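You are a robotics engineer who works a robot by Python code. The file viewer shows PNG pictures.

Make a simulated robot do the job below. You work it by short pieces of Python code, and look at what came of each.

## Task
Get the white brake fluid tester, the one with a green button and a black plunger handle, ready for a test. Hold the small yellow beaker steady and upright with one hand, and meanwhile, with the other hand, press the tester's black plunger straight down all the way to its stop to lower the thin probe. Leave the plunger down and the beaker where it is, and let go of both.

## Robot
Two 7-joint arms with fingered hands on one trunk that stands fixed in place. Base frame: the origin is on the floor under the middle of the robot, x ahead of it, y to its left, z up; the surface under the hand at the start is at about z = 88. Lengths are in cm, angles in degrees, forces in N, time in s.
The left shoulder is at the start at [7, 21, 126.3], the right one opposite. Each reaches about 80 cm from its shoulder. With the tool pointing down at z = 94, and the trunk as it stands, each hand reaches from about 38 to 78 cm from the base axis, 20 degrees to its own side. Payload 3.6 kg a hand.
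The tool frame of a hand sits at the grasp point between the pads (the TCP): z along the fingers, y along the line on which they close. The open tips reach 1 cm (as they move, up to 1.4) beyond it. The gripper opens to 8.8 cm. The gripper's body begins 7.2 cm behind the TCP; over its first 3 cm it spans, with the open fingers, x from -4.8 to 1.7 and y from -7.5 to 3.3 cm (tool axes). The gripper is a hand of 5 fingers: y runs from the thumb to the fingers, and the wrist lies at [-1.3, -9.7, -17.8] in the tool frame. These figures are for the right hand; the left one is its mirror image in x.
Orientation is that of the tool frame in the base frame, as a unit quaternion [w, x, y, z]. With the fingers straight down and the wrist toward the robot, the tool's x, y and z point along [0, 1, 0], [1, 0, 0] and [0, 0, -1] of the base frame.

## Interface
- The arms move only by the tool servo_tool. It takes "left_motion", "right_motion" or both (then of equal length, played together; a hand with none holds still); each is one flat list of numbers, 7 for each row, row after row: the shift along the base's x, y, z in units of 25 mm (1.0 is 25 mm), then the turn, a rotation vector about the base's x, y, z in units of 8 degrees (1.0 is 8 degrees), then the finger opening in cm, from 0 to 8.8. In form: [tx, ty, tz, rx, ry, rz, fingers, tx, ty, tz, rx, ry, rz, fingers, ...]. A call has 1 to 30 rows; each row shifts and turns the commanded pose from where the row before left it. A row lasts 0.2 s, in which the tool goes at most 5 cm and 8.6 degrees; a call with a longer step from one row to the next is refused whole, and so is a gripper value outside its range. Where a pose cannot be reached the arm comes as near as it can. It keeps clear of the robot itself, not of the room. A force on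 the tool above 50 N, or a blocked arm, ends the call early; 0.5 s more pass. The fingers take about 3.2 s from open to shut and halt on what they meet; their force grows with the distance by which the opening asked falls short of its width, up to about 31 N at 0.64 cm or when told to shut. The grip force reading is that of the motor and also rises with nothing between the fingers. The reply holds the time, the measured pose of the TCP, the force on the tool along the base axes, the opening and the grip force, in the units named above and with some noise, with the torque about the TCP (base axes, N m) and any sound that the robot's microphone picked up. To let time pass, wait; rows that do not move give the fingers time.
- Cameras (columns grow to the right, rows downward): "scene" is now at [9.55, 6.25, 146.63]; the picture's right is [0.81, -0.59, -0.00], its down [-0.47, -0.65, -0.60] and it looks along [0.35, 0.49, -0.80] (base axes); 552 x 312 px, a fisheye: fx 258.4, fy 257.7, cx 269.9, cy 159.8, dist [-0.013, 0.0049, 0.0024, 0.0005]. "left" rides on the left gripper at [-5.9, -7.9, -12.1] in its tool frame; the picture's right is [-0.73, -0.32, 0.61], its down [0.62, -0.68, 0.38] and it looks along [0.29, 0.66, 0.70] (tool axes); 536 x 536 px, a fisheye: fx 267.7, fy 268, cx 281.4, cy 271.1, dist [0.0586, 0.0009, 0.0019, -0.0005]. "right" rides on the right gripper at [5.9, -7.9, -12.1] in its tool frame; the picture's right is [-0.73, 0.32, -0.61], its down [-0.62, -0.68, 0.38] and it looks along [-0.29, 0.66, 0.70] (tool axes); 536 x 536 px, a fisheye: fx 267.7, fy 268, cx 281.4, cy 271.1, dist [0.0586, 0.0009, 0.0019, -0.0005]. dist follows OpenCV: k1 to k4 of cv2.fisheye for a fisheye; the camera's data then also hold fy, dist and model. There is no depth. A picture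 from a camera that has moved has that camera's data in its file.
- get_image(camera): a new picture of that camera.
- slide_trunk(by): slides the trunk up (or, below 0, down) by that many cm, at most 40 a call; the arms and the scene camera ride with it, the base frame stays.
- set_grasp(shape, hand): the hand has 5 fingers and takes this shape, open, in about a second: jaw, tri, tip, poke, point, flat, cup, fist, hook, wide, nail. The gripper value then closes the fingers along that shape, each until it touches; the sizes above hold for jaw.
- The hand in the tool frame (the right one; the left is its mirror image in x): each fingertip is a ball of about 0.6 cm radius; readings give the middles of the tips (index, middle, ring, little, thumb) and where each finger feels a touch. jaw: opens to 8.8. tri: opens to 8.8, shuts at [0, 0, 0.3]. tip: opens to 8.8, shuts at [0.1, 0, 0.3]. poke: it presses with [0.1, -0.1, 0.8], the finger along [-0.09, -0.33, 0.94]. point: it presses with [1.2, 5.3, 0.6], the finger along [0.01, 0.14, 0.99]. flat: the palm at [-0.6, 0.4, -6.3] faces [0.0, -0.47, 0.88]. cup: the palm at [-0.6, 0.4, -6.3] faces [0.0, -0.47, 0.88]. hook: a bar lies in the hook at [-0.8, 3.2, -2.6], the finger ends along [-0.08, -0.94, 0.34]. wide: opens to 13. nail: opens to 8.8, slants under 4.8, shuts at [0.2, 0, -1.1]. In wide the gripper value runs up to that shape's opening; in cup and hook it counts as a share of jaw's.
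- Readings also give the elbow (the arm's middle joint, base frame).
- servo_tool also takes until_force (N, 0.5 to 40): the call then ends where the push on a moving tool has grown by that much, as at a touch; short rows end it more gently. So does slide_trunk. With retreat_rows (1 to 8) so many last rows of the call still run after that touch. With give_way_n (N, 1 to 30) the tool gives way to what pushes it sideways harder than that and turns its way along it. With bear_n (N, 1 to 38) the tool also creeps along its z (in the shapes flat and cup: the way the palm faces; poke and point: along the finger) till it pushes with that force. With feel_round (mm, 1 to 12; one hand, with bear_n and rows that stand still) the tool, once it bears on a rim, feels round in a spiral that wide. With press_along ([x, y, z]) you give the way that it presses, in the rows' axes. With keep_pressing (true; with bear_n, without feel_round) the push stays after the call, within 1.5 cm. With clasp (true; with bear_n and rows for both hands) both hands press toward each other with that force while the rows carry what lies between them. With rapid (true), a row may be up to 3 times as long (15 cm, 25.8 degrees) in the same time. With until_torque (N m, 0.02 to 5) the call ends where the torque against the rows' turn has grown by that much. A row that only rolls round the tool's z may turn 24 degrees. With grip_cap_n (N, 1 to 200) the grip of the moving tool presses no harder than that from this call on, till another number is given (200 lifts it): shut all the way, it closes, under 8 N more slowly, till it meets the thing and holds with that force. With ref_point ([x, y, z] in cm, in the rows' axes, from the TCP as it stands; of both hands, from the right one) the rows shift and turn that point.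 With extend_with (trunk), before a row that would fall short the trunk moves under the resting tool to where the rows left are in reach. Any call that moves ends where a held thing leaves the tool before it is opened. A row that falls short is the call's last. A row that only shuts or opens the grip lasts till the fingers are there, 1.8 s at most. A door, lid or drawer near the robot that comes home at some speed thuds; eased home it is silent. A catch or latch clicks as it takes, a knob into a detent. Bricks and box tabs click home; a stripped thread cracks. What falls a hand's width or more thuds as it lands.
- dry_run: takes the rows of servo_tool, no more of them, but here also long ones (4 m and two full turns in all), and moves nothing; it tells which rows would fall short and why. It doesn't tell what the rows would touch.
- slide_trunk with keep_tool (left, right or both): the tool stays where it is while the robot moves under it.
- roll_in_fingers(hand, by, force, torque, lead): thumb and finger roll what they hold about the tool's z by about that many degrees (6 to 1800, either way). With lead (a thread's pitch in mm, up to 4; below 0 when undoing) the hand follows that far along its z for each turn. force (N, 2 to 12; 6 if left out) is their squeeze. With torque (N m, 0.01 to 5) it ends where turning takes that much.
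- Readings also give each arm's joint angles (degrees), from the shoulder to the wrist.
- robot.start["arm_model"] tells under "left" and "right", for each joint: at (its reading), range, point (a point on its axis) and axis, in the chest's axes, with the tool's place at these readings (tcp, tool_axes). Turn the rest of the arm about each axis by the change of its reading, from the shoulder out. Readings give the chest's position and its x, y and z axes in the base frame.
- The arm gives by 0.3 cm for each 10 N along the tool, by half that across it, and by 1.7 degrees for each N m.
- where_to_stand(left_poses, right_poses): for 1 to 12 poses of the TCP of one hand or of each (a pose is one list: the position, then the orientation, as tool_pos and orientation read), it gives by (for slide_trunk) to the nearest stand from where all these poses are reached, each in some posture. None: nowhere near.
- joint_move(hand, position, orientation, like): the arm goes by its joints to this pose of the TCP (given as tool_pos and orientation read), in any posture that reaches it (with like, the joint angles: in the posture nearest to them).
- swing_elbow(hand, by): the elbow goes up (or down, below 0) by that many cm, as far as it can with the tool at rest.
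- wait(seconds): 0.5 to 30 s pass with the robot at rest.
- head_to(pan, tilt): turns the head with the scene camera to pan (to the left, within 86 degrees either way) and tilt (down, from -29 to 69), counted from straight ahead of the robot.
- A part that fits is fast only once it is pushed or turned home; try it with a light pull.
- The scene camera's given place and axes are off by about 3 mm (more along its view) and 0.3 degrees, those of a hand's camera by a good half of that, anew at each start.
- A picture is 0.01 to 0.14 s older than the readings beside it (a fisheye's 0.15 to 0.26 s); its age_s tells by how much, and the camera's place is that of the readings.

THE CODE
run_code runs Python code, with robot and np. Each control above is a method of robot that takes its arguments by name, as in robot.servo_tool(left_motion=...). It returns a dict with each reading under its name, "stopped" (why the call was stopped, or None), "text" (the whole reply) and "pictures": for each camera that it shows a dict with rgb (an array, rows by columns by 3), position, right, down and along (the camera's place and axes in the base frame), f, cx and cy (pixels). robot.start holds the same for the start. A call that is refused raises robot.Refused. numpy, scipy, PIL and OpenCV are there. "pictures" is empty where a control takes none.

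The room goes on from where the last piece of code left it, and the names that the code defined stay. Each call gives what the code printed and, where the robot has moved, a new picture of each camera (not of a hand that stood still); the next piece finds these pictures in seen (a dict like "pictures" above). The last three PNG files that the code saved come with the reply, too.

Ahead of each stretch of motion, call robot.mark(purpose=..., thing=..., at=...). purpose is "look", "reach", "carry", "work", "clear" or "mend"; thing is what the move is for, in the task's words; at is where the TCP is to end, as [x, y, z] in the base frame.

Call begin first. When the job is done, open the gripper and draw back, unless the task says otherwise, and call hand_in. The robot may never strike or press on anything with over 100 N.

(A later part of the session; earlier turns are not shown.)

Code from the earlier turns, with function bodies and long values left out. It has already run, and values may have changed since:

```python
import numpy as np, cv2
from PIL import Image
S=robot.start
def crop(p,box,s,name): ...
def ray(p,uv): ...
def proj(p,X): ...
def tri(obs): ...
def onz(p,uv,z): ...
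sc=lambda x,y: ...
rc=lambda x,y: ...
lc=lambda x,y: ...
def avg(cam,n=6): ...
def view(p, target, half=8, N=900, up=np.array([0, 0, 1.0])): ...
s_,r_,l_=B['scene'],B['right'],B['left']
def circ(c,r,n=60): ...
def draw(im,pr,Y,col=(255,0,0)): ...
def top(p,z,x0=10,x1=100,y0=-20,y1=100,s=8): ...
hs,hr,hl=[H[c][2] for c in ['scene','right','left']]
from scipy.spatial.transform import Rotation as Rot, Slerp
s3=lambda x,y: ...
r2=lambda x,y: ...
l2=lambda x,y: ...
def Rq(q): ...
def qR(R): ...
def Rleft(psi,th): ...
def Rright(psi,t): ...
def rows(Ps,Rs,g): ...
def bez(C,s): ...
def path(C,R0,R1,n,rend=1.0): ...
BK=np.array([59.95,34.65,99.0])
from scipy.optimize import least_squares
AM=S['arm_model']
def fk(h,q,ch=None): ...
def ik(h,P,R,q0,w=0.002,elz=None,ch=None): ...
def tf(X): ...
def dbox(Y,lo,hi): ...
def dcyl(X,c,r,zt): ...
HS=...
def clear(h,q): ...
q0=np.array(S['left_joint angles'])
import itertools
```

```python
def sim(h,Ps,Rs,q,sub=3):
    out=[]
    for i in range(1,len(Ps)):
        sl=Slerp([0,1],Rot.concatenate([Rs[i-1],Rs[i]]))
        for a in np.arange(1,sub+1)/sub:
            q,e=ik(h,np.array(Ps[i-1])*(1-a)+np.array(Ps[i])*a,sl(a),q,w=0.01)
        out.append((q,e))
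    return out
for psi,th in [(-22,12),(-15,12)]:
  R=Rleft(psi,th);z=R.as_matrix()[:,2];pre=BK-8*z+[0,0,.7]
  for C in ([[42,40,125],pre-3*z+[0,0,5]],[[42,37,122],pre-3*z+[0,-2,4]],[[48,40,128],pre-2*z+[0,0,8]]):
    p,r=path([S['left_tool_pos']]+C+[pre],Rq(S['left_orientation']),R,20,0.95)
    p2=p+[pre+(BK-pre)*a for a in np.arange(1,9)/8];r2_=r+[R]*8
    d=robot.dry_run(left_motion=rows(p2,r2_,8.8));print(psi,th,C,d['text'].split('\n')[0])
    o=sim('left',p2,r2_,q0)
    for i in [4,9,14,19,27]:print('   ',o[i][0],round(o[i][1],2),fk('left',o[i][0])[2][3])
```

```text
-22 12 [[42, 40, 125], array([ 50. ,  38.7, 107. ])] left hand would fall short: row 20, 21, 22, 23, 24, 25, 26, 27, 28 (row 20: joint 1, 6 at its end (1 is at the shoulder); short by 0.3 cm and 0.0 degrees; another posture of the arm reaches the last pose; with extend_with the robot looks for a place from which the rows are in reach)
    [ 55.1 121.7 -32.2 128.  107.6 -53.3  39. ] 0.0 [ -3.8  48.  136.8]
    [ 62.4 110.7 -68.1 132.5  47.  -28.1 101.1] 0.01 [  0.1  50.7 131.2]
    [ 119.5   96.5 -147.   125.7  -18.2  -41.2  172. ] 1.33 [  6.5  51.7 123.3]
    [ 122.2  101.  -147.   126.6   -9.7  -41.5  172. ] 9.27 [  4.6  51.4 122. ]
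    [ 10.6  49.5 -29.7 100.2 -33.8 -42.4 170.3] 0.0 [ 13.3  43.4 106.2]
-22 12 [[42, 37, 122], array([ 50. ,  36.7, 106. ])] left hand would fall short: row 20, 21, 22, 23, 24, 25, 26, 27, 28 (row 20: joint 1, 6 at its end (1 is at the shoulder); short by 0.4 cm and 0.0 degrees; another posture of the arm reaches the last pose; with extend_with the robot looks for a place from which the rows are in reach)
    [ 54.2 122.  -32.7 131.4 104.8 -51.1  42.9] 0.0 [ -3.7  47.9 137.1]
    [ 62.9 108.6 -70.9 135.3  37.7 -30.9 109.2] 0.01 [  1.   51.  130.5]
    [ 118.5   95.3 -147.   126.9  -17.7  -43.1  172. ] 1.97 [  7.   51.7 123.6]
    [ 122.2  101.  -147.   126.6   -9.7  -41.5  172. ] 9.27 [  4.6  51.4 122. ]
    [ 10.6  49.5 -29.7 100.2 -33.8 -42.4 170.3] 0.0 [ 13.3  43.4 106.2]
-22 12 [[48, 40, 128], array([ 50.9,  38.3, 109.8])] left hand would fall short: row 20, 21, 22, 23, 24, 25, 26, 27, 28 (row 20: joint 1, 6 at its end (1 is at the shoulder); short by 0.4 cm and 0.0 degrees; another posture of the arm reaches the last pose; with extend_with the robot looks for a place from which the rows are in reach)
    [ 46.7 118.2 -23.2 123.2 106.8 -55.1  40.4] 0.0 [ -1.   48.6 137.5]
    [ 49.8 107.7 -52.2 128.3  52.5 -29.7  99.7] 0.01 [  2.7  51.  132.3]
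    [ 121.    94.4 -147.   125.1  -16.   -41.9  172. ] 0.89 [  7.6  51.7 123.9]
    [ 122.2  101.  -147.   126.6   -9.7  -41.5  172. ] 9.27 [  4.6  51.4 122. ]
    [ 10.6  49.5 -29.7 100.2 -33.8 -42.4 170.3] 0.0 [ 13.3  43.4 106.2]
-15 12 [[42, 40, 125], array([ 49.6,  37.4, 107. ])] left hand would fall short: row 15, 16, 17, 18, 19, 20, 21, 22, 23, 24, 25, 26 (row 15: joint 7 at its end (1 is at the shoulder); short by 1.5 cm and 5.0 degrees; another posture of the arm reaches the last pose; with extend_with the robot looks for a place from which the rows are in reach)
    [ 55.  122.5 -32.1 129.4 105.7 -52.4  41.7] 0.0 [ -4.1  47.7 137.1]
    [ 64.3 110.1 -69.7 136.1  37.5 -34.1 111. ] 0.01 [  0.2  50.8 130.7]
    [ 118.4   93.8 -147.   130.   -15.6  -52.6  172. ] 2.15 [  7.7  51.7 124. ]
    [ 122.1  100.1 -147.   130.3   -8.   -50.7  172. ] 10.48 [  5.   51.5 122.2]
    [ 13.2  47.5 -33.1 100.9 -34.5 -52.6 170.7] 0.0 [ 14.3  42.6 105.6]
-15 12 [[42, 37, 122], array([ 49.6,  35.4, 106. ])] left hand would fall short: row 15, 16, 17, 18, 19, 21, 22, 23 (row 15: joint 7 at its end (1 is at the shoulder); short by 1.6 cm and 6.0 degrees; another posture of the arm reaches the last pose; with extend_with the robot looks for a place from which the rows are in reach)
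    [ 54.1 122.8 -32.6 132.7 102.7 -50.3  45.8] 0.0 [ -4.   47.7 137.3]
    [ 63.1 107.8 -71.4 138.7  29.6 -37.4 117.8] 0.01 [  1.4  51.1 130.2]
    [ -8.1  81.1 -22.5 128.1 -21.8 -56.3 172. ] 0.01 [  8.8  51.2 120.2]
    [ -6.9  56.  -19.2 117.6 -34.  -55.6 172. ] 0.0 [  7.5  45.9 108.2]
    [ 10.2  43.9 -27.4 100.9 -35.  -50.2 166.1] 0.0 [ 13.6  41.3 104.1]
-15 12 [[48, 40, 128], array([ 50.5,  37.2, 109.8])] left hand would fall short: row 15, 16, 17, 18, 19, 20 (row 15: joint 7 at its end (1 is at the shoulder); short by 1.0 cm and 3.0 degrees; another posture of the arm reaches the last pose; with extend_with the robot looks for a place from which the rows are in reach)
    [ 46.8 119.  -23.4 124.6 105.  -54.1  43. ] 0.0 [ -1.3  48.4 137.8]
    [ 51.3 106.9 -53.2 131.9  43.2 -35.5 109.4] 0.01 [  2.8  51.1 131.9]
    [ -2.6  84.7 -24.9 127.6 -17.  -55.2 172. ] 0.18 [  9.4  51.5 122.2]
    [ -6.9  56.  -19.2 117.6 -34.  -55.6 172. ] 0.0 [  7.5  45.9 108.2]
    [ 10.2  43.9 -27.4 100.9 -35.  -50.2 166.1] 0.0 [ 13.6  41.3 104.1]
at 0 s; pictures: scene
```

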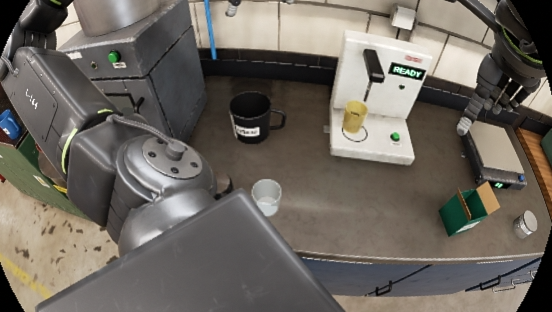

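```python
def ikq1(P,R,q1):
    lo,hi=np.array(AM['left']['range']).T
    def f(q):
        T,A,pts=fk('left',q);return list(T-P)+list((A*R.inv()).as_rotvec()*30)+[0.05*(q[0]-q1)]
    r=least_squares(f,[q1,70,-q1-30,118,150,55,10],bounds=(lo,hi));return r.x,np.linalg.norm(r.fun[:6])
for P,psi,th,q1 in itertools.product([[52,37.5,103],[52.5,38,102],[51,37.5,102.5]],[-18,-23],[8,12],[20,35,50]):
    P=np.array(P,float);R=Rleft(psi,th)
    qs,e=ikq1(P,R,q1)
    res=[clear('left',q0*(1-a)+qs*a) for a in np.linspace(0,1,25)]
    T=np.array([r[0] for r in res]);L=np.linalg.norm(np.diff(T,axis=0),axis=1).sum()/np.linalg.norm(T[-1]-T[0])
    print(P,psi,th,qs,round(e,2),round(L,2),res[-1][1],{k:min(r[2][k] for r in res) for k in ['tower','handle','beaker','mug','cup']})
```

```text
[ 52.   37.5 103. ] -18 8 [ 20.   75.7 -57.6 118.  143.2  63.4  19. ] 0.0 1.3 [ 11.8  50.2 117.5] {'tower': 3.8, 'handle': 0.7, 'beaker': 4.8, 'mug': 2.9, 'cup': 3.4}
[ 52.   37.5 103. ] -18 8 [ 35.   77.3 -74.7 118.  143.9  65.8  22.6] 0.0 1.27 [ 13.   50.3 119. ] {'tower': 3.6, 'handle': 1.6, 'beaker': 4.9, 'mug': 2.9, 'cup': 3.4}
[ 52.   37.5 103. ] -18 8 [ 50.   77.7 -91.5 118.  144.6  67.7  25.6] 0.0 1.25 [ 14.1  50.4 120.3] {'tower': 3.5, 'handle': 2.0, 'beaker': 5.0, 'mug': 2.9, 'cup': 3.4}
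[ 52.   37.5 103. ] -18 12 [ 20.   76.8 -56.  119.6 148.7  62.5  13.5] 0.0 1.31 [ 11.7  50.3 118.1] {'tower': 3.9, 'handle': 0.9, 'beaker': 4.9, 'mug': 2.9, 'cup': 4.6}
[ 52.   37.5 103. ] -18 12 [ 35.   78.3 -72.9 119.6 149.1  64.4  17.1] 0.0 1.28 [ 12.8  50.5 119.5] {'tower': 3.8, 'handle': 1.5, 'beaker': 5.1, 'mug': 2.9, 'cup': 4.6}
[ 52.   37.5 103. ] -18 12 [ 50.   78.8 -89.5 119.6 149.5  66.   20.1] 0.0 1.25 [ 13.7  50.6 120.7] {'tower': 3.7, 'handle': 2.1, 'beaker': 5.1, 'mug': 2.9, 'cup': 4.6}
[ 52.   37.5 103. ] -23 8 [ 20.   78.3 -58.4 116.8 139.8  57.1  23.3] 0.0 1.26 [ 11.4  50.6 118.7] {'tower': 3.9, 'handle': 0.8, 'beaker': 4.5, 'mug': 2.6, 'cup': 3.7}
[ 52.   37.5 103. ] -23 8 [ 35.   79.5 -75.2 116.8 140.1  59.2  26.2] 0.0 1.23 [ 12.4  50.7 119.9] {'tower': 3.7, 'handle': 1.7, 'beaker': 4.7, 'mug': 2.6, 'cup': 3.7}
[ 52.   37.5 103. ] -23 8 [ 50.   79.8 -91.8 116.8 140.4  61.   28.7] 0.0 1.21 [ 13.2  50.7 121. ] {'tower': 3.7, 'handle': 2.2, 'beaker': 4.7, 'mug': 2.6, 'cup': 3.7}
[ 52.   37.5 103. ] -23 12 [ 20.   79.4 -56.8 118.4 145.5  55.9  17.4] 0.0 1.27 [ 11.2  50.7 119.3] {'tower': 4.1, 'handle': 0.7, 'beaker': 4.6, 'mug': 2.7, 'cup': 4.9}
[ 52.   37.5 103. ] -23 12 [ 35.   80.6 -73.5 118.4 145.5  57.6  20.3] 0.0 1.24 [ 12.1  50.8 120.5] {'tower': 4.0, 'handle': 1.6, 'beaker': 4.8, 'mug': 2.7, 'cup': 4.9}
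[ 52.   37.5 103. ] -23 12 [ 50.   81.  -89.8 118.4 145.6  59.   22.7] 0.0 1.21 [ 12.9  50.9 121.4] {'tower': 3.9, 'handle': 2.2, 'beaker': 4.8, 'mug': 2.7, 'cup': 4.9}
[ 52.5  38.  102. ] -18 8 [ 20.   74.5 -58.  115.2 142.   62.   20.2] 0.0 1.29 [ 12.   49.9 117. ] {'tower': 2.9, 'handle': 0.7, 'beaker': 4.7, 'mug': 2.5, 'cup': 2.8}
[ 52.5  38.  102. ] -18 8 [ 35.   76.2 -75.3 115.2 142.8  64.6  24. ] 0.0 1.26 [ 13.3  50.2 118.5] {'tower': 2.7, 'handle': 1.6, 'beaker': 4.9, 'mug': 2.5, 'cup': 2.8}
[ 52.5  38.  102. ] -18 8 [ 50.   76.6 -92.3 115.2 143.6  66.9  27.3] 0.0 1.24 [ 14.5  50.2 119.9] {'tower': 2.7, 'handle': 2.0, 'beaker': 4.7, 'mug': 2.5, 'cup': 2.8}
[ 52.5  38.  102. ] -18 12 [ 20.   75.6 -56.4 116.9 147.4  61.   14.6] 0.0 1.3 [ 11.9  50.1 117.5] {'tower': 3.1, 'handle': 0.6, 'beaker': 4.8, 'mug': 2.4, 'cup': 3.9}
[ 52.5  38.  102. ] -18 12 [ 35.   77.2 -73.6 116.9 147.9  63.2  18.4] 0.0 1.27 [ 13.1  50.3 119. ] {'tower': 3.0, 'handle': 1.6, 'beaker': 4.9, 'mug': 2.4, 'cup': 3.9}
[ 52.5  38.  102. ] -18 12 [ 50.   77.7 -90.4 116.9 148.4  65.   21.7] 0.0 1.24 [ 14.1  50.4 120.3] {'tower': 2.9, 'handle': 2.0, 'beaker': 4.9, 'mug': 2.4, 'cup': 3.9}
[ 52.5  38.  102. ] -23 8 [ 20.   76.9 -58.7 114.  138.4  55.9  24.5] 0.0 1.25 [ 11.6  50.4 118.1] {'tower': 3.1, 'handle': 0.8, 'beaker': 4.5, 'mug': 2.3, 'cup': 3.2}
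[ 52.5  38.  102. ] -23 8 [ 35.   78.3 -75.8 114.  138.8  58.3  27.8] 0.0 1.22 [ 12.7  50.5 119.4] {'tower': 2.9, 'handle': 1.7, 'beaker': 4.6, 'mug': 2.3, 'cup': 3.2}
[ 52.5  38.  102. ] -23 8 [ 50.   78.6 -92.6 114.  139.3  60.3  30.5] 0.0 1.2 [ 13.7  50.5 120.5] {'tower': 2.9, 'handle': 2.3, 'beaker': 4.6, 'mug': 2.3, 'cup': 3.2}
[ 52.5  38.  102. ] -23 12 [ 20.   78.1 -57.2 115.7 144.1  54.5  18.5] 0.0 1.26 [ 11.4  50.5 118.7] {'tower': 3.3, 'handle': 0.8, 'beaker': 4.5, 'mug': 2.2, 'cup': 4.3}
[ 52.5  38.  102. ] -23 12 [ 35.   79.4 -74.1 115.7 144.2  56.5  21.7] 0.0 1.23 [ 12.4  50.7 119.9] {'tower': 3.2, 'handle': 1.6, 'beaker': 4.7, 'mug': 2.2, 'cup': 4.3}
[ 52.5  38.  102. ] -23 12 [ 50.   79.8 -90.7 115.7 144.3  58.2  24.5] 0.0 1.2 [ 13.3  50.7 121. ] {'tower': 3.1, 'handle': 2.2, 'beaker': 4.7, 'mug': 2.2, 'cup': 4.3}
[ 51.   37.5 102.5] -18 8 [ 20.   76.8 -59.9 118.9 141.7  64.8  21. ] 0.0 1.3 [ 11.6  50.3 117.9] {'tower': 4.3, 'handle': 0.8, 'beaker': 5.1, 'mug': 2.4, 'cup': 2.6}
[ 51.   37.5 102.5] -18 8 [ 35.   78.1 -76.8 118.9 142.4  67.   24.2] 0.0 1.27 [ 12.7  50.5 119.3] {'tower': 4.1, 'handle': 1.7, 'beaker': 5.2, 'mug': 2.4, 'cup': 2.6}
[ 51.   37.5 102.5] -18 8 [ 50.   78.3 -93.5 118.9 143.1  69.   26.9] 0.0 1.25 [ 13.8  50.5 120.4] {'tower': 4.0, 'handle': 2.2, 'beaker': 5.1, 'mug': 2.4, 'cup': 2.6}
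[ 51.   37.5 102.5] -18 12 [ 20.   77.9 -58.3 120.5 147.   63.7  15.7] 0.0 1.31 [ 11.4  50.5 118.5] {'tower': 4.5, 'handle': 0.9, 'beaker': 5.3, 'mug': 2.5, 'cup': 3.8}
[ 51.   37.5 102.5] -18 12 [ 35.   79.2 -75.  120.5 147.5  65.5  18.8] 0.0 1.28 [ 12.5  50.6 119.8] {'tower': 4.3, 'handle': 1.7, 'beaker': 5.4, 'mug': 2.5, 'cup': 3.8}
[ 51.   37.5 102.5] -18 12 [ 50.   79.5 -91.5 120.5 147.9  67.1  21.5] 0.0 1.26 [ 13.4  50.7 120.9] {'tower': 4.3, 'handle': 2.2, 'beaker': 5.3, 'mug': 2.5, 'cup': 3.8}
[ 51.   37.5 102.5] -23 8 [ 20.   79.3 -60.7 117.7 138.1  58.6  25.3] 0.0 1.26 [ 11.1  50.7 119.1] {'tower': 4.5, 'handle': 0.9, 'beaker': 4.8, 'mug': 2.1, 'cup': 3.0}
[ 51.   37.5 102.5] -23 8 [ 35.   80.3 -77.3 117.7 138.5  60.6  27.8] 0.0 1.23 [ 12.1  50.8 120.2] {'tower': 4.3, 'handle': 1.8, 'beaker': 5.0, 'mug': 2.1, 'cup': 3.0}
[ 51.   37.5 102.5] -23 8 [ 50.   80.5 -93.8 117.7 138.9  62.3  30.1] 0.0 1.21 [ 12.9  50.8 121.1] {'tower': 4.2, 'handle': 2.4, 'beaker': 4.9, 'mug': 2.1, 'cup': 3.0}
[ 51.   37.5 102.5] -23 12 [ 20.   80.4 -59.1 119.3 143.7  57.2  19.5] 0.0 1.27 [ 10.9  50.9 119.8] {'tower': 4.7, 'handle': 1.0, 'beaker': 5.0, 'mug': 2.1, 'cup': 4.1}
[ 51.   37.5 102.5] -23 12 [ 35.   81.4 -75.6 119.3 143.8  58.8  22.1] 0.0 1.24 [ 11.8  51.  120.7] {'tower': 4.5, 'handle': 1.8, 'beaker': 5.1, 'mug': 2.1, 'cup': 4.1}
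[ 51.   37.5 102.5] -23 12 [ 50.   81.7 -91.8 119.3 143.9  60.2  24.2] 0.0 1.21 [ 12.5  51.  121.6] {'tower': 4.5, 'handle': 2.4, 'beaker': 5.1, 'mug': 2.1, 'cup': 4.1}
at 0 s; pictures: none, as the robot has not moved
```

```python
R0L=Rq(S['left_orientation']);R0R=Rq(S['right_orientation'])
def rbez(Rs,s):
    Rs=list(Rs)
    while len(Rs)>1: Rs=[Rot.from_rotvec((b*a.inv()).as_rotvec()*s)*a for a,b in zip(Rs[:-1],Rs[1:])]
    return Rs[0]
def path2(C,Rs,n):
    t=np.linspace(0,1,n+1);s=0.5*t+0.5*(3*t**2-2*t**3)
    return [bez(C,a) for a in s],[rbez(Rs,a) for a in s]
for psi,th in [(-22,16),(-22,20),(-17,16),(-17,20)]:
  R=Rleft(psi,th);z=R.as_matrix()[:,2];pre=BK-7.5*z+[0,0,.5]
  for pm,tm,pp,tp in [(-10,40,psi,th),(0,35,psi+4,th+4),(-15,30,psi,th+3)]:
    p,r=path2([S['left_tool_pos'],[46,39,126],pre-2.5*z+[0,0,6],pre],[R0L,Rleft(pm,tm),Rleft(pp,tp)],22)
    aa=np.arange(1,9)/8
    p2=p+[pre+(BK-pre)*a for a in aa];r2_=r+[rbez([r[-1],R],a) for a in aa]
    d=robot.dry_run(left_motion=rows(p2,r2_,8.8));print(psi,th,pm,tm,pp,tp,d['text'].split('\n')[0][:170])
```

```text
-22 16 -10 40 -22 16 every row is in reach
-22 16 0 35 -18 20 every row is in reach
-22 16 -15 30 -22 19 every row is in reach
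-22 20 -10 40 -22 20 every row is in reach
-22 20 0 35 -18 24 every row is in reach
-22 20 -15 30 -22 23 every row is in reach
-17 16 -10 40 -17 16 every row is in reach
-17 16 0 35 -13 20 every row is in reach
-17 16 -15 30 -17 19 every row is in reach
-17 20 -10 40 -17 20 every row is in reach
-17 20 0 35 -13 24 every row is in reach
-17 20 -15 30 -17 23 every row is in reach
at 0 s; pictures: scene
```

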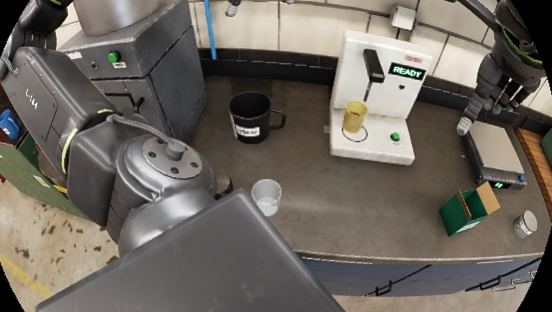

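```python
RL=Rleft(-24,17);zl=RL.as_matrix()[:,2];preL=BK-7.5*zl+[0,0,.5]
pl,rl=path2([S['left_tool_pos'],[46,39,126],preL-2.5*zl+[0,0,6],preL],[R0L,Rleft(-12,34),Rleft(-23,19)],22)
RR=Rright(50,28)
hov=np.array([58.3,31.4,121.0])
pr_,rr=path2([S['right_tool_pos'],[44,9,130.5],[56,24,128],hov],[R0R,Rright(35,15),RR],22)
def hand(h,P,R):
    hs=HS.copy()
    if h=='right':hs[:,0]*=-1
    return np.array(P)+R.apply(hs[:,:3]),hs[:,3]
def hclear(h,P,R):
    X,r=hand(h,P,R);Y=tf(X)
    D={'base':dbox(Y,[-7,-18.6,88],[15,7,93.7]),'tower':dbox(Y,[8.8,-18.6,88],[15,7,118.3]),'handle':dbox(Y,[-4.2,-1.8,114.6],[9,1.8,116.8]),'beaker':dcyl(X,BK[:2],3.3,101.2),'mug':np.minimum(dcyl(X,[36.3,52.4],6,101.3),dcyl(X,[43,48.3],2.5,99.5))}
    return {k:round(float((v-r).min()),1) for k,v in D.items()}
def hh(Pl,Rl,Pr,Rr):
    a,ra=hand('left',Pl,Rl);b,rb=hand('right',Pr,Rr)
    return round(float((np.linalg.norm(a[:,None]-b[None],axis=2)-ra[:,None]-rb[None]).min()),1)
for i in range(0,23,2):print(i,pl[i],hclear('left',pl[i],rl[i]),hh(pl[i],rl[i],pr_[i],rr[i]))
print(hclear('left',BK,RL),hh(BK,RL,hov-[0,0,14],RR))
aa=[.25,.5,.75,1]
d=robot.dry_run(left_motion=rows(pl+[preL+(BK-preL)*a for a in aa]+[BK]*4,rl+[rbez([rl[-1],RL],a) for a in aa]+[RL]*4,8.8),
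 right_motion=rows(pr_+[hov]*4+[hov-[0,0,16*a] for a in aa],rr+[RR]*8,8.8))
print(d['text'])
for M in (rows(pl,rl,8.8),rows(pr_,rr,8.8)):
    M=np.array(M).reshape(-1,7);print(np.linalg.norm(M[:,:3],axis=1).max()*2.5,np.linalg.norm(M[:,3:6],axis=1).max()*8)
```

```text
0 [ 30.7  37.4 134.1] {'base': 41.7, 'tower': 28.5, 'handle': 25.5, 'beaker': 37.9, 'mug': 32.4} 15.2
2 [ 33.2  37.6 132.6] {'base': 40.0, 'tower': 25.9, 'handle': 23.3, 'beaker': 35.7, 'mug': 30.9} 14.5
4 [ 36.3  37.9 130.3] {'base': 37.7, 'tower': 22.3, 'handle': 20.4, 'beaker': 32.7, 'mug': 28.7} 13.9
6 [ 39.7  38.2 127.3] {'base': 34.5, 'tower': 18.3, 'handle': 17.3, 'beaker': 29.1, 'mug': 25.6} 13.5
8 [ 42.9  38.4 123.6] {'base': 29.9, 'tower': 14.1, 'handle': 14.3, 'beaker': 24.8, 'mug': 22.0} 13.2
10 [ 45.7  38.4 119.5] {'base': 25.0, 'tower': 10.6, 'handle': 11.6, 'beaker': 20.2, 'mug': 17.8} 13.0
12 [ 48.1  38.4 115.3] {'base': 20.4, 'tower': 8.5, 'handle': 9.0, 'beaker': 15.6, 'mug': 13.9} 13.0
14 [ 50.   38.3 111.2] {'base': 16.2, 'tower': 7.0, 'handle': 7.6, 'beaker': 11.5, 'mug': 10.0} 13.1
16 [ 51.4  38.1 107.7] {'base': 12.3, 'tower': 5.9, 'handle': 8.3, 'beaker': 8.4, 'mug': 6.9} 12.5
18 [ 52.3  37.9 104.9] {'base': 9.2, 'tower': 5.0, 'handle': 10.0, 'beaker': 6.3, 'mug': 4.7} 12.5
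20 [ 53.   37.7 102.9] {'base': 7.0, 'tower': 4.4, 'handle': 11.0, 'beaker': 4.9, 'mug': 3.4} 12.7
22 [ 53.4  37.6 101.7] {'base': 5.6, 'tower': 4.0, 'handle': 11.3, 'beaker': 4.2, 'mug': 3.1} 12.9
{'base': 1.3, 'tower': 1.1, 'handle': 6.7, 'beaker': 0.6, 'mug': 7.2} 2.6
every row is in reach
left fingertips at the last pose, as now bent (base frame): [[62.1, 38.8, 99.6], [61.8, 39.1, 98.2], [61.2, 39.4, 97.0], [59.4, 39.9, 96.2], [57.8, 29.9, 99.1]]
right fingertips at the last pose, as now bent (base frame): [[60.5, 34.9, 107.2], [61.7, 34.1, 107.2], [62.7, 33.1, 107.4], [63.1, 31.5, 108.7], [55.3, 27.9, 102.6]]
2.508108388312497 7.169116669269082
2.1857384113499414 3.426739928931085
at 0 s; pictures: scene
```

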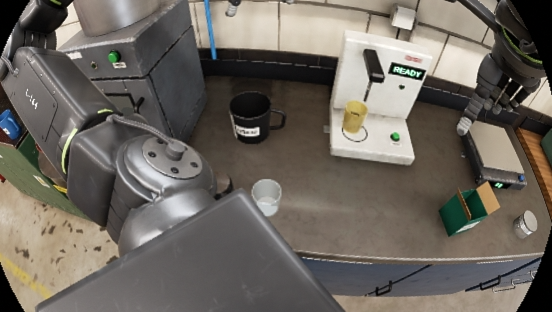

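```python
robot.mark(purpose="reach",thing="black plunger",at=[float(v) for v in hov])
r=robot.set_grasp(shape="poke",hand="right");print(r['text'])
```

```text
clock: 1.6
left_tool_pos: [30.72, 37.35, 134.08]
left_orientation: [0.0, 0.706, 0.708, -0.002]
left_wrist_force: [-0.3, 0.2, -0.3]
left_wrist_torque: [-0.02, 0.01, -0.03]
left_finger_gap: 8.8
left_grasp_force: 0.0
left_shape: jaw
left_fingertips: [[-0.47, 4.92, 0.25], [0.9, 4.98, 0.25], [2.34, 4.99, -0.07], [3.64, 4.83, -1.58], [0.02, -5.0, 0.08]]
left_joint angles: [50.5, 124.2, -10.1, 122.3, 121.5, -77.5, 21.7]
left_elbow: [-4.13, 46.66, 139.21]
right_tool_pos: [40.62, 6.99, 130.95]
right_orientation: [0.001, 0.707, 0.707, -0.001]
right_wrist_force: [-1.4, 0.7, 0.9]
right_wrist_torque: [0.03, 0.01, 0.0]
right_finger_gap: 0.0
right_grasp_force: 0.0
right_shape: poke
right_fingertips: [[0.18, 0.61, 0.4], [-0.8, -0.33, -3.49], [-2.16, -0.57, -4.3], [-3.29, -0.74, -4.59], [1.02, 0.21, -3.15]]
right_joint angles: [142.3, 9.8, -99.0, 102.3, -76.4, 80.9, -89.8]
right_elbow: [26.17, -23.19, 150.48]
trunk travel left (down, up): [-79.9, 14.1]
chest position: [0.12, 0.2, 126.33]
chest axes: [[1.0, 0.0, -0.0012], [0.0, 1.0, -0.0015], [0.0012, 0.0015, 1.0]]
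head pan, tilt: [54.1, 52.8]
at 2 s; pictures: scene, right
```

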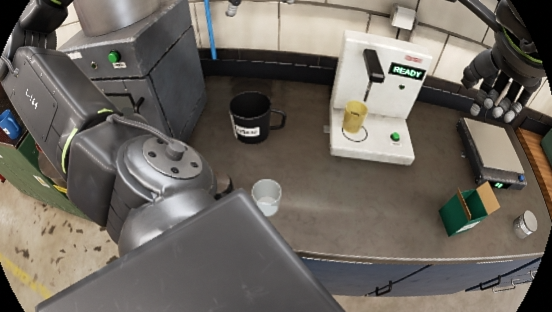

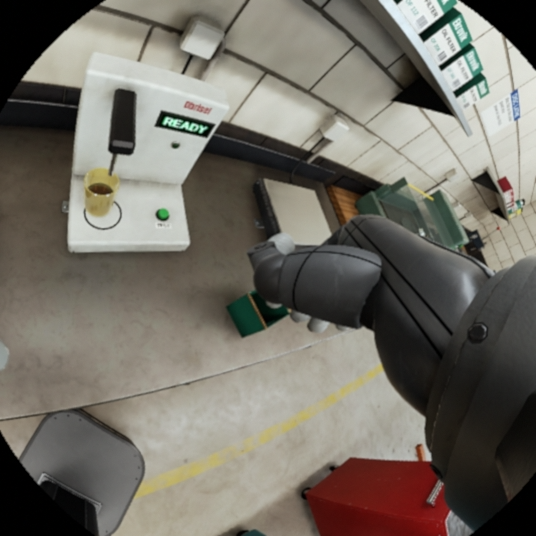

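```python
robot.mark(purpose="reach",thing="small yellow beaker (left hand) and black plunger (right hand)",at=[float(v) for v in BK])
r=robot.servo_tool(left_motion=rows(pl,rl,8.8),right_motion=rows(pr_,rr,0.0));print(r['stopped'],r['text'])
print(pl[-1],qR(rl[-1]),hov)
```

```text
None clock: 7.5
left_tool_pos: [53.15, 37.36, 101.88]
left_orientation: [0.568, 0.162, 0.799, -0.114]
left_wrist_force: [-0.7, 0.1, 0.6]
left_wrist_torque: [-0.01, 0.0, 0.0]
left_finger_gap: 8.81
left_grasp_force: 0.1
left_shape: jaw
left_fingertips: [[-0.47, 4.92, 0.25], [0.9, 4.98, 0.25], [2.34, 4.99, -0.07], [3.64, 4.83, -1.58], [0.02, -5.0, 0.08]]
left_joint angles: [-2.1, 70.0, -25.2, 118.5, -21.9, -50.6, 172.0]
left_elbow: [9.08, 49.31, 114.58]
right_tool_pos: [58.12, 31.23, 121.27]
right_orientation: [0.08, 0.332, 0.912, 0.226]
right_wrist_force: [0.0, 0.7, -0.2]
right_wrist_torque: [-0.03, 0.02, 0.01]
right_finger_gap: 0.0
right_grasp_force: 0.2
right_shape: poke
right_fingertips: [[0.18, -0.05, 0.32], [-0.68, -0.33, -3.83], [-2.03, -0.61, -4.58], [-3.14, -0.83, -5.12], [0.51, -0.25, -3.39]]
right_joint angles: [101.1, -17.4, -94.2, 51.9, -111.2, 31.5, -141.4]
right_elbow: [34.69, -9.16, 131.42]
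left joints allow a turn about the tool's z of: [40.0, -100.0]
right joints allow a turn about the tool's z of: [30.0, 0.0]
trunk travel left (down, up): [-79.9, 14.1]
chest position: [0.42, 0.19, 126.39]
chest axes: [[1.0, 0.0, -0.0025], [0.0, 1.0, -0.0022], [0.0025, 0.0022, 1.0]]
head pan, tilt: [54.1, 52.8]
[ 53.4  37.6 101.7] [np.float64(0.5690451723474853), np.float64(0.16230852927168513), np.float64(0.7977719088525498), np.float64(-0.11577354879005122)] [ 58.3  31.4 121. ]
at 8 s; pictures: scene, right, left
```

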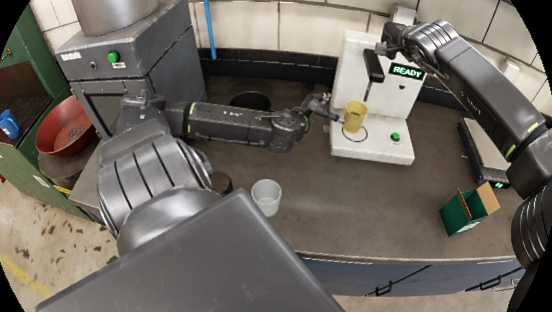

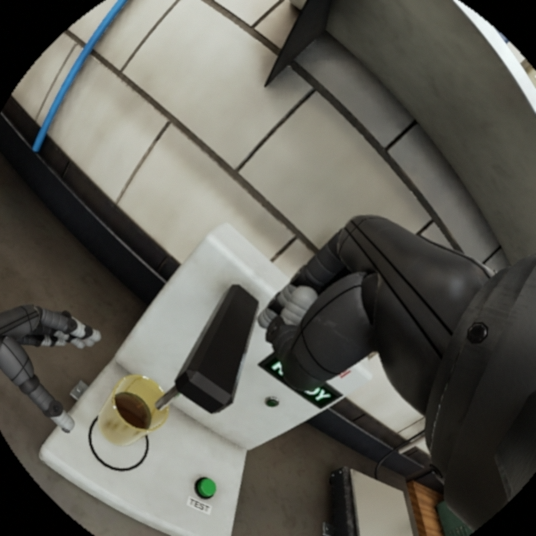

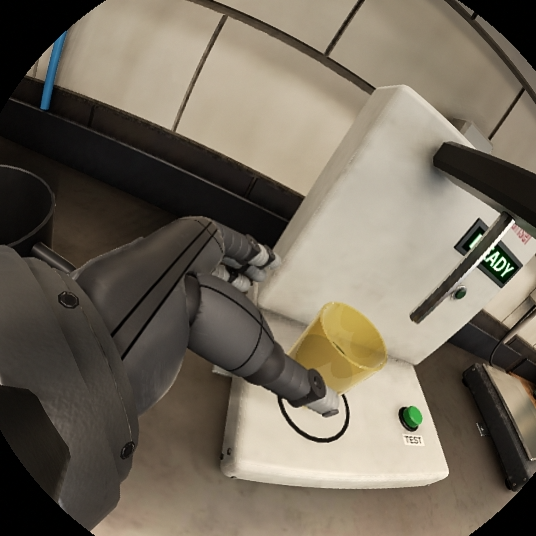

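```python
A1={c:avg(c,4) for c in ['scene','right','left']}
V1={c:view(A1[c],[59.7,33.8,99.5],8) for c in ['right','left']}
for c in V1:
    print(c,A1[c]['position'])
    im=V1[c][0].copy();pr=V1[c][1]
    draw(im,pr,circ([59.95,34.65,101.0],3.3));draw(im,pr,circ([59.95,34.65,93.6],2.55))
    draw(im,pr,circ([59.23,32.55,93.6],3.8),(0,0,255));draw(im,pr,np.array([[59.25,32.57,93.6],[59.25,32.57,105.5]]),(0,255,0))
    Image.fromarray(im).save(c+'.png')
im,pr,hb=view(A1['right'],[59.5,32.8,116.6],9)
im=(255*(im/255.)**0.6).astype(np.uint8)
draw(im,pr,np.array([[56.83,30.07,116.6],[65.2,38.5,116.6]]));draw(im,pr,circ([58.6,31.9,116.6],.6))
Image.fromarray(im).save('a.png')
```

```text
right [ 45.5  25.4 128.2]
left [ 41.4  33.8 111.5]
at 8 s; pictures: right.png, left.png, a.png
```

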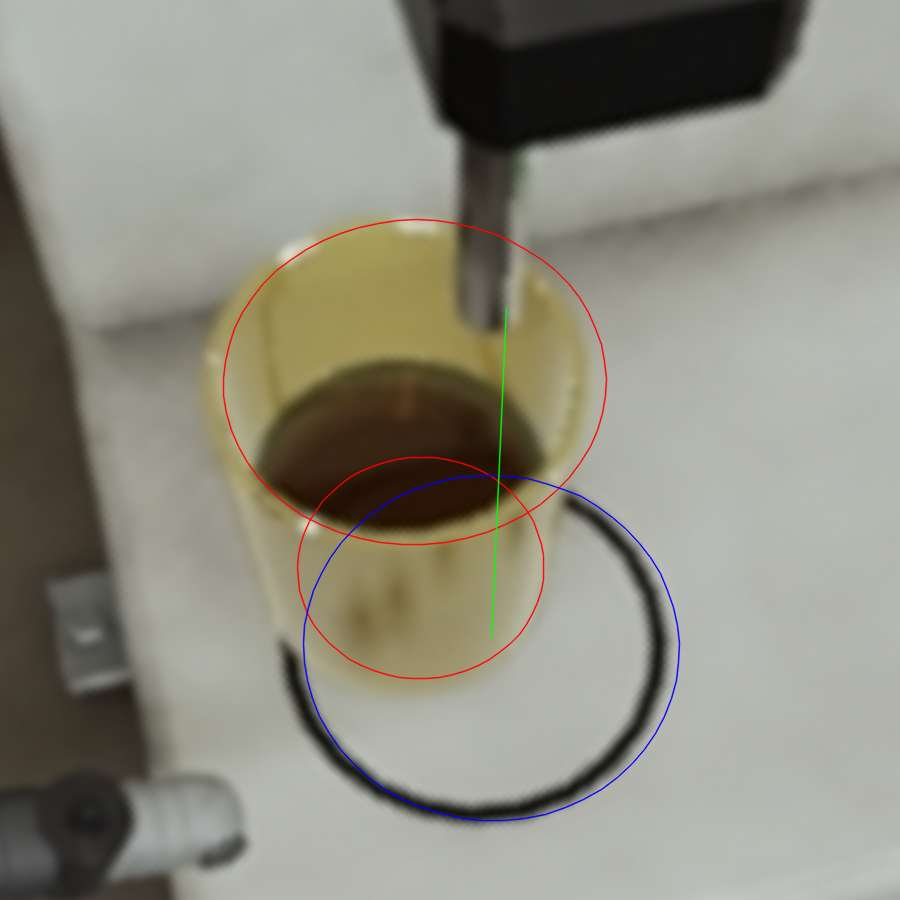

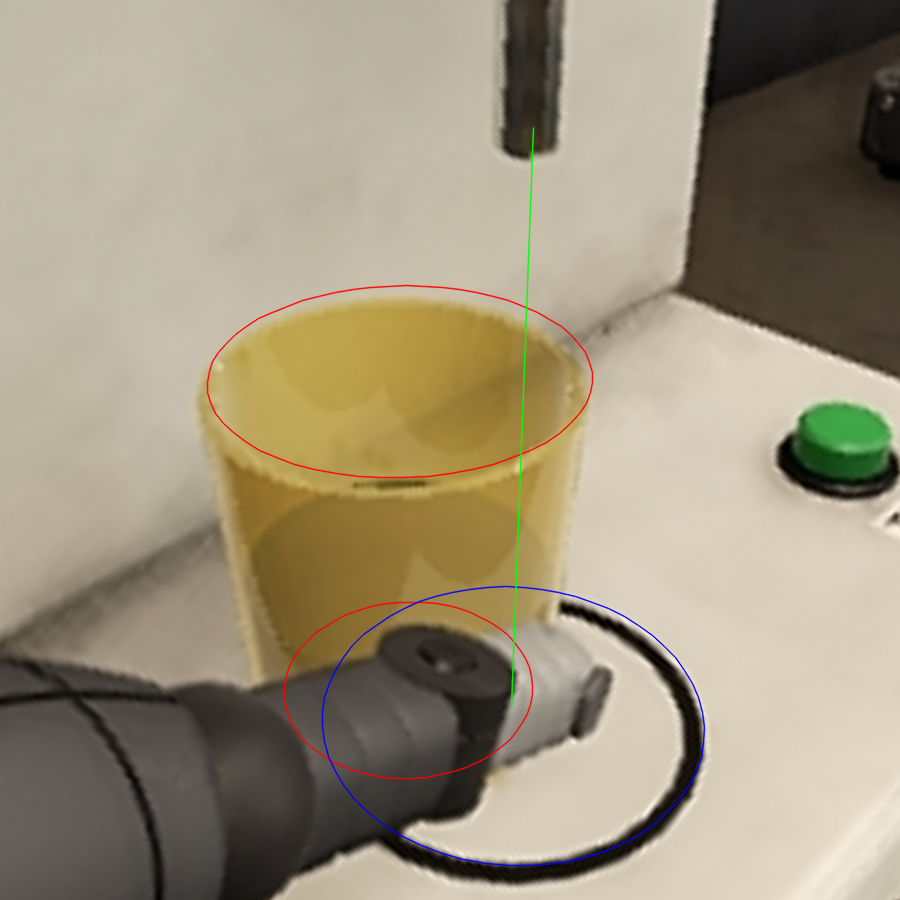

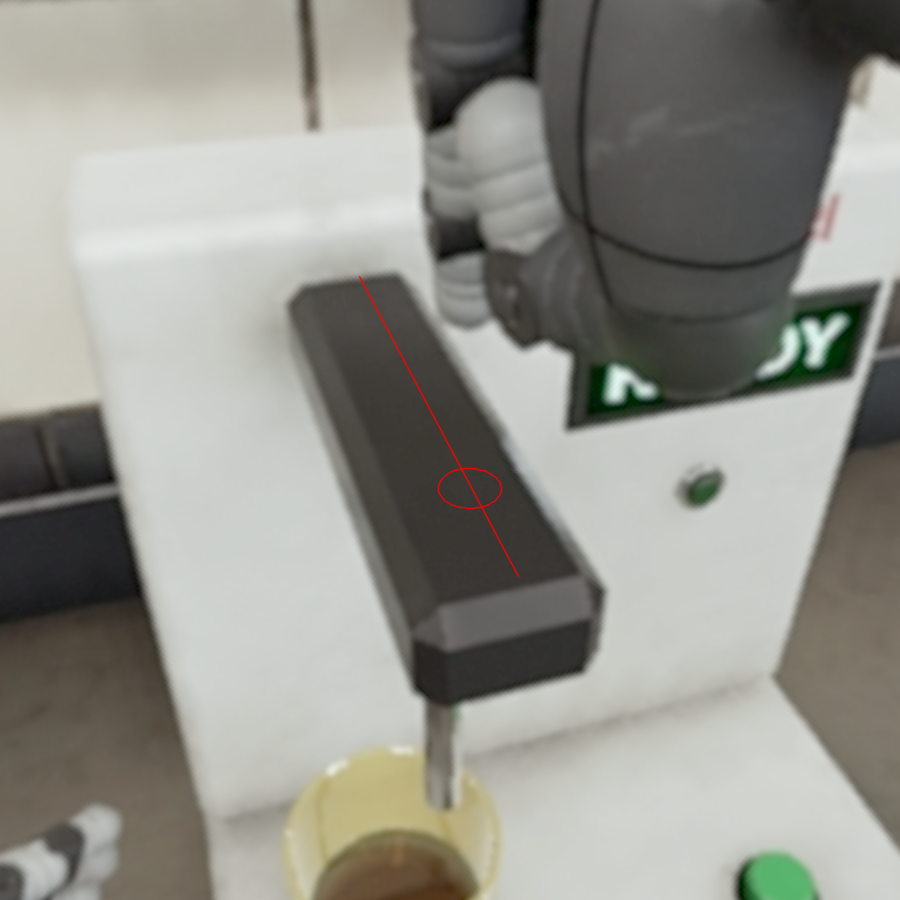

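```python
np.set_printoptions(precision=2)
r1,l1=V1['right'][2],V1['left'][2]
for k,o in {'rimc':[r1(397,377),l1(394,393)],'tip':[r1(487,312),l1(529,148)],'ring':[r1(473,641),l1(503,732)]}.items():
    X,e=tri(o);print(k,X.round(2),e)
print(tri([r1(397,377),l1(394,393),s_(411,358),r_(430,364),l_(402,377)]))
print('handle',tri([hb(510,590),hs(343,293),hr(334,336),hl(406,311)]),tri([hb(352,279),hs(243,136),hr(280,118),hl(165,143)]))
print('thumb seen',tri([r1(212,815),l1(560,690)]), np.array(r['left_tool_pos'])+Rq(r['left_orientation']).apply([0,-5,.08]))
```

```text
rimc [ 59.89  34.88 100.62] [array([-0.1,  1.1]), array([-0.4, -1.5])]
tip [ 59.1   32.72 105.29] [array([-0.1,  1.1]), array([-0.5, -1.6])]
ring [59.12 32.82 93.13] [array([-0.3,  1. ]), array([-0.2, -1.4])]
(array([ 60.07,  34.8 , 100.68]), [array([1.8, 1.4]), array([ 1.7, -2. ]), array([-0. ,  0.5]), array([-0.8, -0.1]), array([-0. ,  0.8])])
handle (array([ 56.7 ,  30.05, 116.61]), [array([ 3.1, -0.4]), array([0.3, 0.9]), array([-1.9, -0.6]), array([-0.1, -0.3])]) (array([ 65.1 ,  38.49, 116.64]), [array([1.4, 0.5]), array([0. , 0.6]), array([-1. , -0.6]), array([-0.2, -0.2])])
thumb seen (array([ 51.31,  32.75, 101.99]), [array([-0.8,  2.2]), array([-0.5, -4.2])]) [ 51.28  32.72 101.84]
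at 8 s; pictures: none, as the robot has not moved
```

```python
G=np.array([59.65,34.6,98.6])
Pl=np.array(r['left_tool_pos']);Rl=Rq(r['left_orientation'])
p,rs=path2([Pl,G],[Rl,RL],8)
M=rows(p,rs,8.8)
d=robot.dry_run(left_motion=M);print(d['text'])
if 'every row' in d['text']:
    robot.mark(purpose="reach",thing="small yellow beaker",at=[float(v) for v in G])
    r=robot.servo_tool(left_motion=M);print(r['stopped'],r['text'])
```

```text
every row is in reach
left fingertips at the last pose, as now bent (base frame): [[62.0, 39.0, 99.0], [61.8, 39.2, 97.6], [61.2, 39.5, 96.4], [59.3, 40.1, 95.6], [57.8, 30.1, 98.5]]
None clock: 9.7
left_tool_pos: [59.8, 34.64, 98.47]
left_orientation: [0.582, 0.168, 0.785, -0.127]
left_wrist_force: [0.3, 0.9, 0.3]
left_wrist_torque: [-0.05, 0.02, 0.0]
left_finger_gap: 8.81
left_grasp_force: 0.0
left_shape: jaw
left_fingertips: [[-0.47, 4.92, 0.25], [0.9, 4.98, 0.25], [2.34, 4.99, -0.07], [3.64, 4.83, -1.58], [0.02, -5.0, 0.08]]
left_joint angles: [6.2, 45.5, -20.3, 102.2, -23.5, -38.9, 152.2]
left_elbow: [12.1, 42.31, 104.46]
right_tool_pos: [58.11, 31.23, 121.28]
right_orientation: [0.08, 0.334, 0.912, 0.227]
right_wrist_force: [-0.2, 0.4, -0.8]
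right_wrist_torque: [-0.01, 0.02, -0.03]
right_finger_gap: 0.0
right_grasp_force: 0.1
right_shape: poke
right_fingertips: [[0.18, -0.05, 0.32], [-0.68, -0.33, -3.83], [-2.03, -0.61, -4.58], [-3.14, -0.83, -5.12], [0.51, -0.25, -3.39]]
right_joint angles: [101.2, -17.5, -94.2, 51.9, -111.1, 31.6, -141.4]
right_elbow: [34.69, -9.16, 131.42]
left joints allow a turn about the tool's z of: [30.0, -120.0]
trunk travel left (down, up): [-79.9, 14.1]
chest position: [0.45, 0.16, 126.38]
chest axes: [[1.0, 0.0, -0.0027], [0.0, 1.0, -0.002], [0.0027, 0.002, 1.0]]
head pan, tilt: [54.1, 52.8]
at 10 s; pictures: scene, left
```

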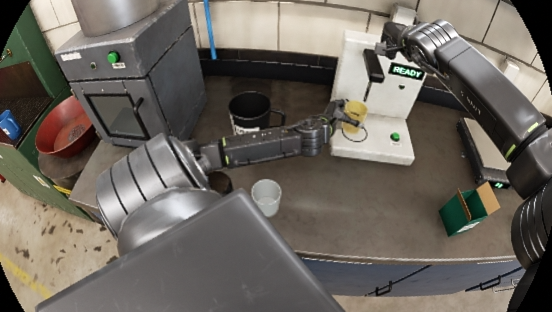

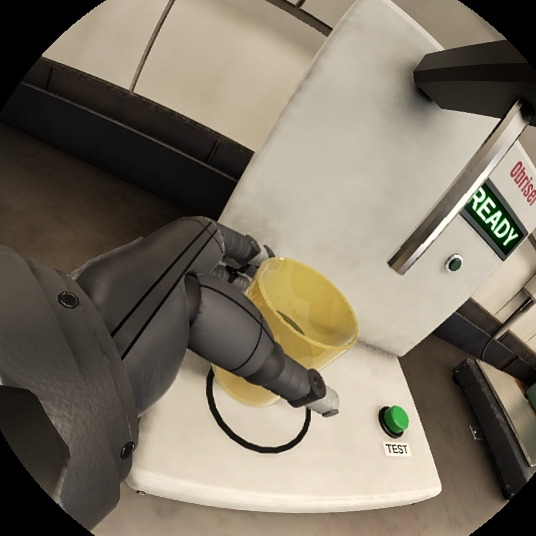

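```python
def look(tag=''):
    A={c:avg(c,3) for c in ['scene','right','left']};ims=[]
    for c in A:
        im,pr,_=view(A[c],[59.7,34.3,99.5],9,640)
        draw(im,pr,circ([59.9,34.85,100.7],3.3));draw(im,pr,circ([59.15,32.75,93.3],3.8),(0,0,255))
        ims.append(im)
    Image.fromarray(np.hstack(ims)).save('a.png');return A
A2=look()
```

```text
at 10 s; pictures: a.png
```

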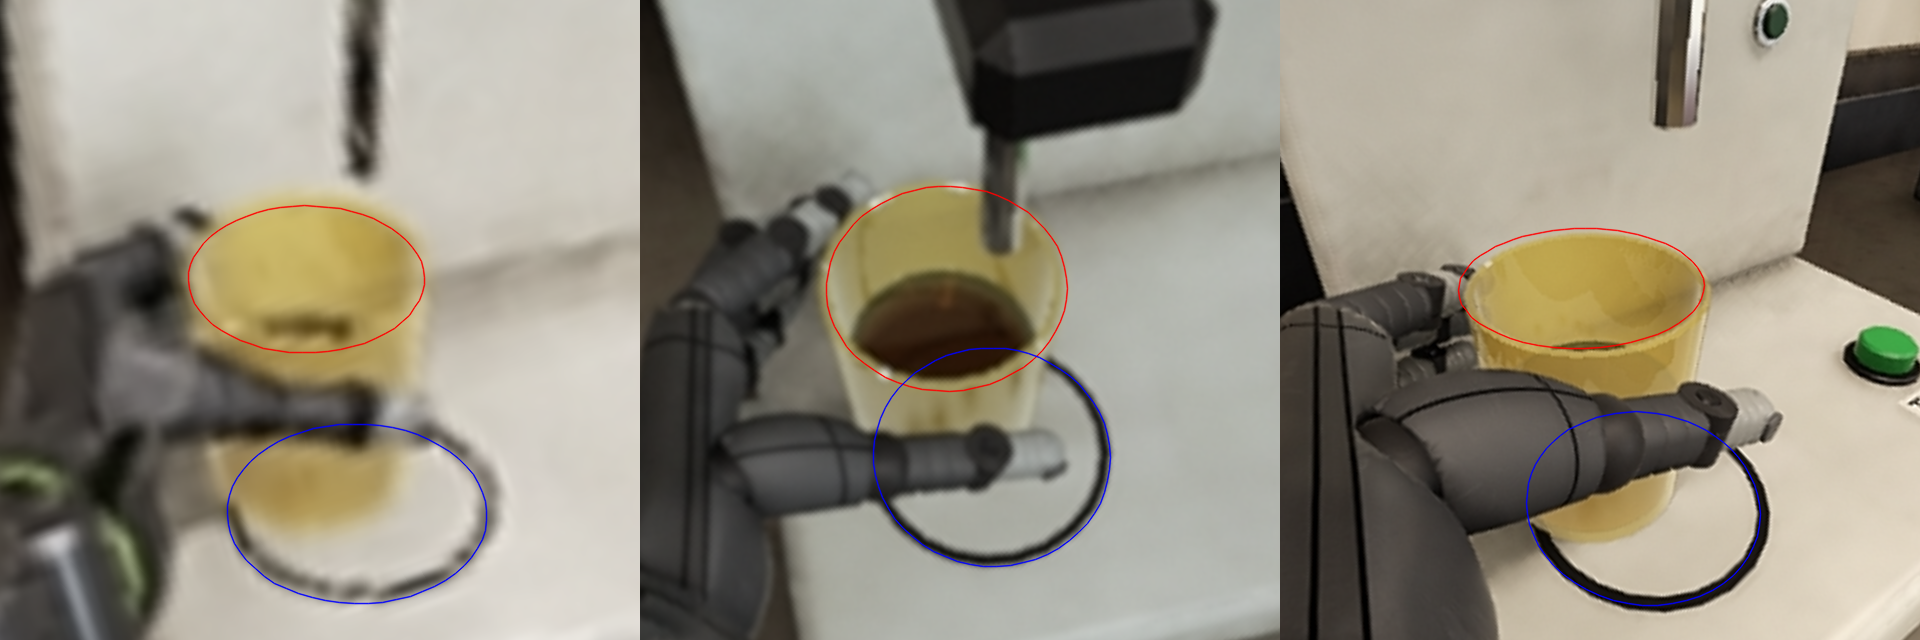

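```python
robot.mark(purpose="work",thing="small yellow beaker (hold steady)",at=[float(v) for v in G])
r=robot.servo_tool(left_motion=[0,0,0,0,0,0,0.0]*3,grip_cap_n=6);print(r['stopped'],r['text'])
A3=look()
```

```text
None clock: 11.6
left_tool_pos: [59.83, 34.63, 98.43]
left_orientation: [0.582, 0.167, 0.785, -0.127]
left_wrist_force: [0.6, -0.9, -0.6]
left_mean force: [0.01, -0.16, 0.03]
left_wrist_torque: [0.03, 0.0, -0.01]
left_finger_gap: 6.15
left_grasp_force: 6.2
left_shape: jaw
left_fingertips: [[-0.53, 3.57, 0.3], [0.91, 3.66, 0.28], [2.28, 3.41, 0.01], [3.57, 3.37, -1.0], [0.01, -3.67, 0.29]]
left_touch: [[-0.43, 3.33, 0.03], [0.97, 3.32, 0.36], [2.14, 3.0, 0.15], -, [-0.07, -3.27, 0.43]]
left_joint angles: [6.3, 45.5, -20.3, 102.1, -23.5, -38.9, 152.3]
left_elbow: [12.1, 42.31, 104.46]
right_tool_pos: [58.14, 31.22, 121.27]
right_orientation: [0.08, 0.334, 0.912, 0.227]
right_wrist_force: [-0.9, -0.3, 0.6]
right_mean force: [-0.06, -0.16, 0.0]
right_wrist_torque: [-0.03, 0.0, -0.02]
right_finger_gap: 0.0
right_grasp_force: 0.2
right_shape: poke
right_fingertips: [[0.18, -0.05, 0.32], [-0.68, -0.33, -3.83], [-2.03, -0.61, -4.58], [-3.14, -0.83, -5.12], [0.51, -0.25, -3.39]]
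right_joint angles: [101.2, -17.5, -94.2, 51.9, -111.1, 31.6, -141.5]
right_elbow: [34.69, -9.16, 131.42]
left joints allow a turn about the tool's z of: [30.0, -120.0]
trunk travel left (down, up): [-79.9, 14.1]
chest position: [0.46, 0.16, 126.38]
chest axes: [[1.0, 0.0, -0.0028], [0.0, 1.0, -0.002], [0.0028, 0.002, 1.0]]
head pan, tilt: [54.1, 52.8]
at 12 s; pictures: scene, left, a.png
```

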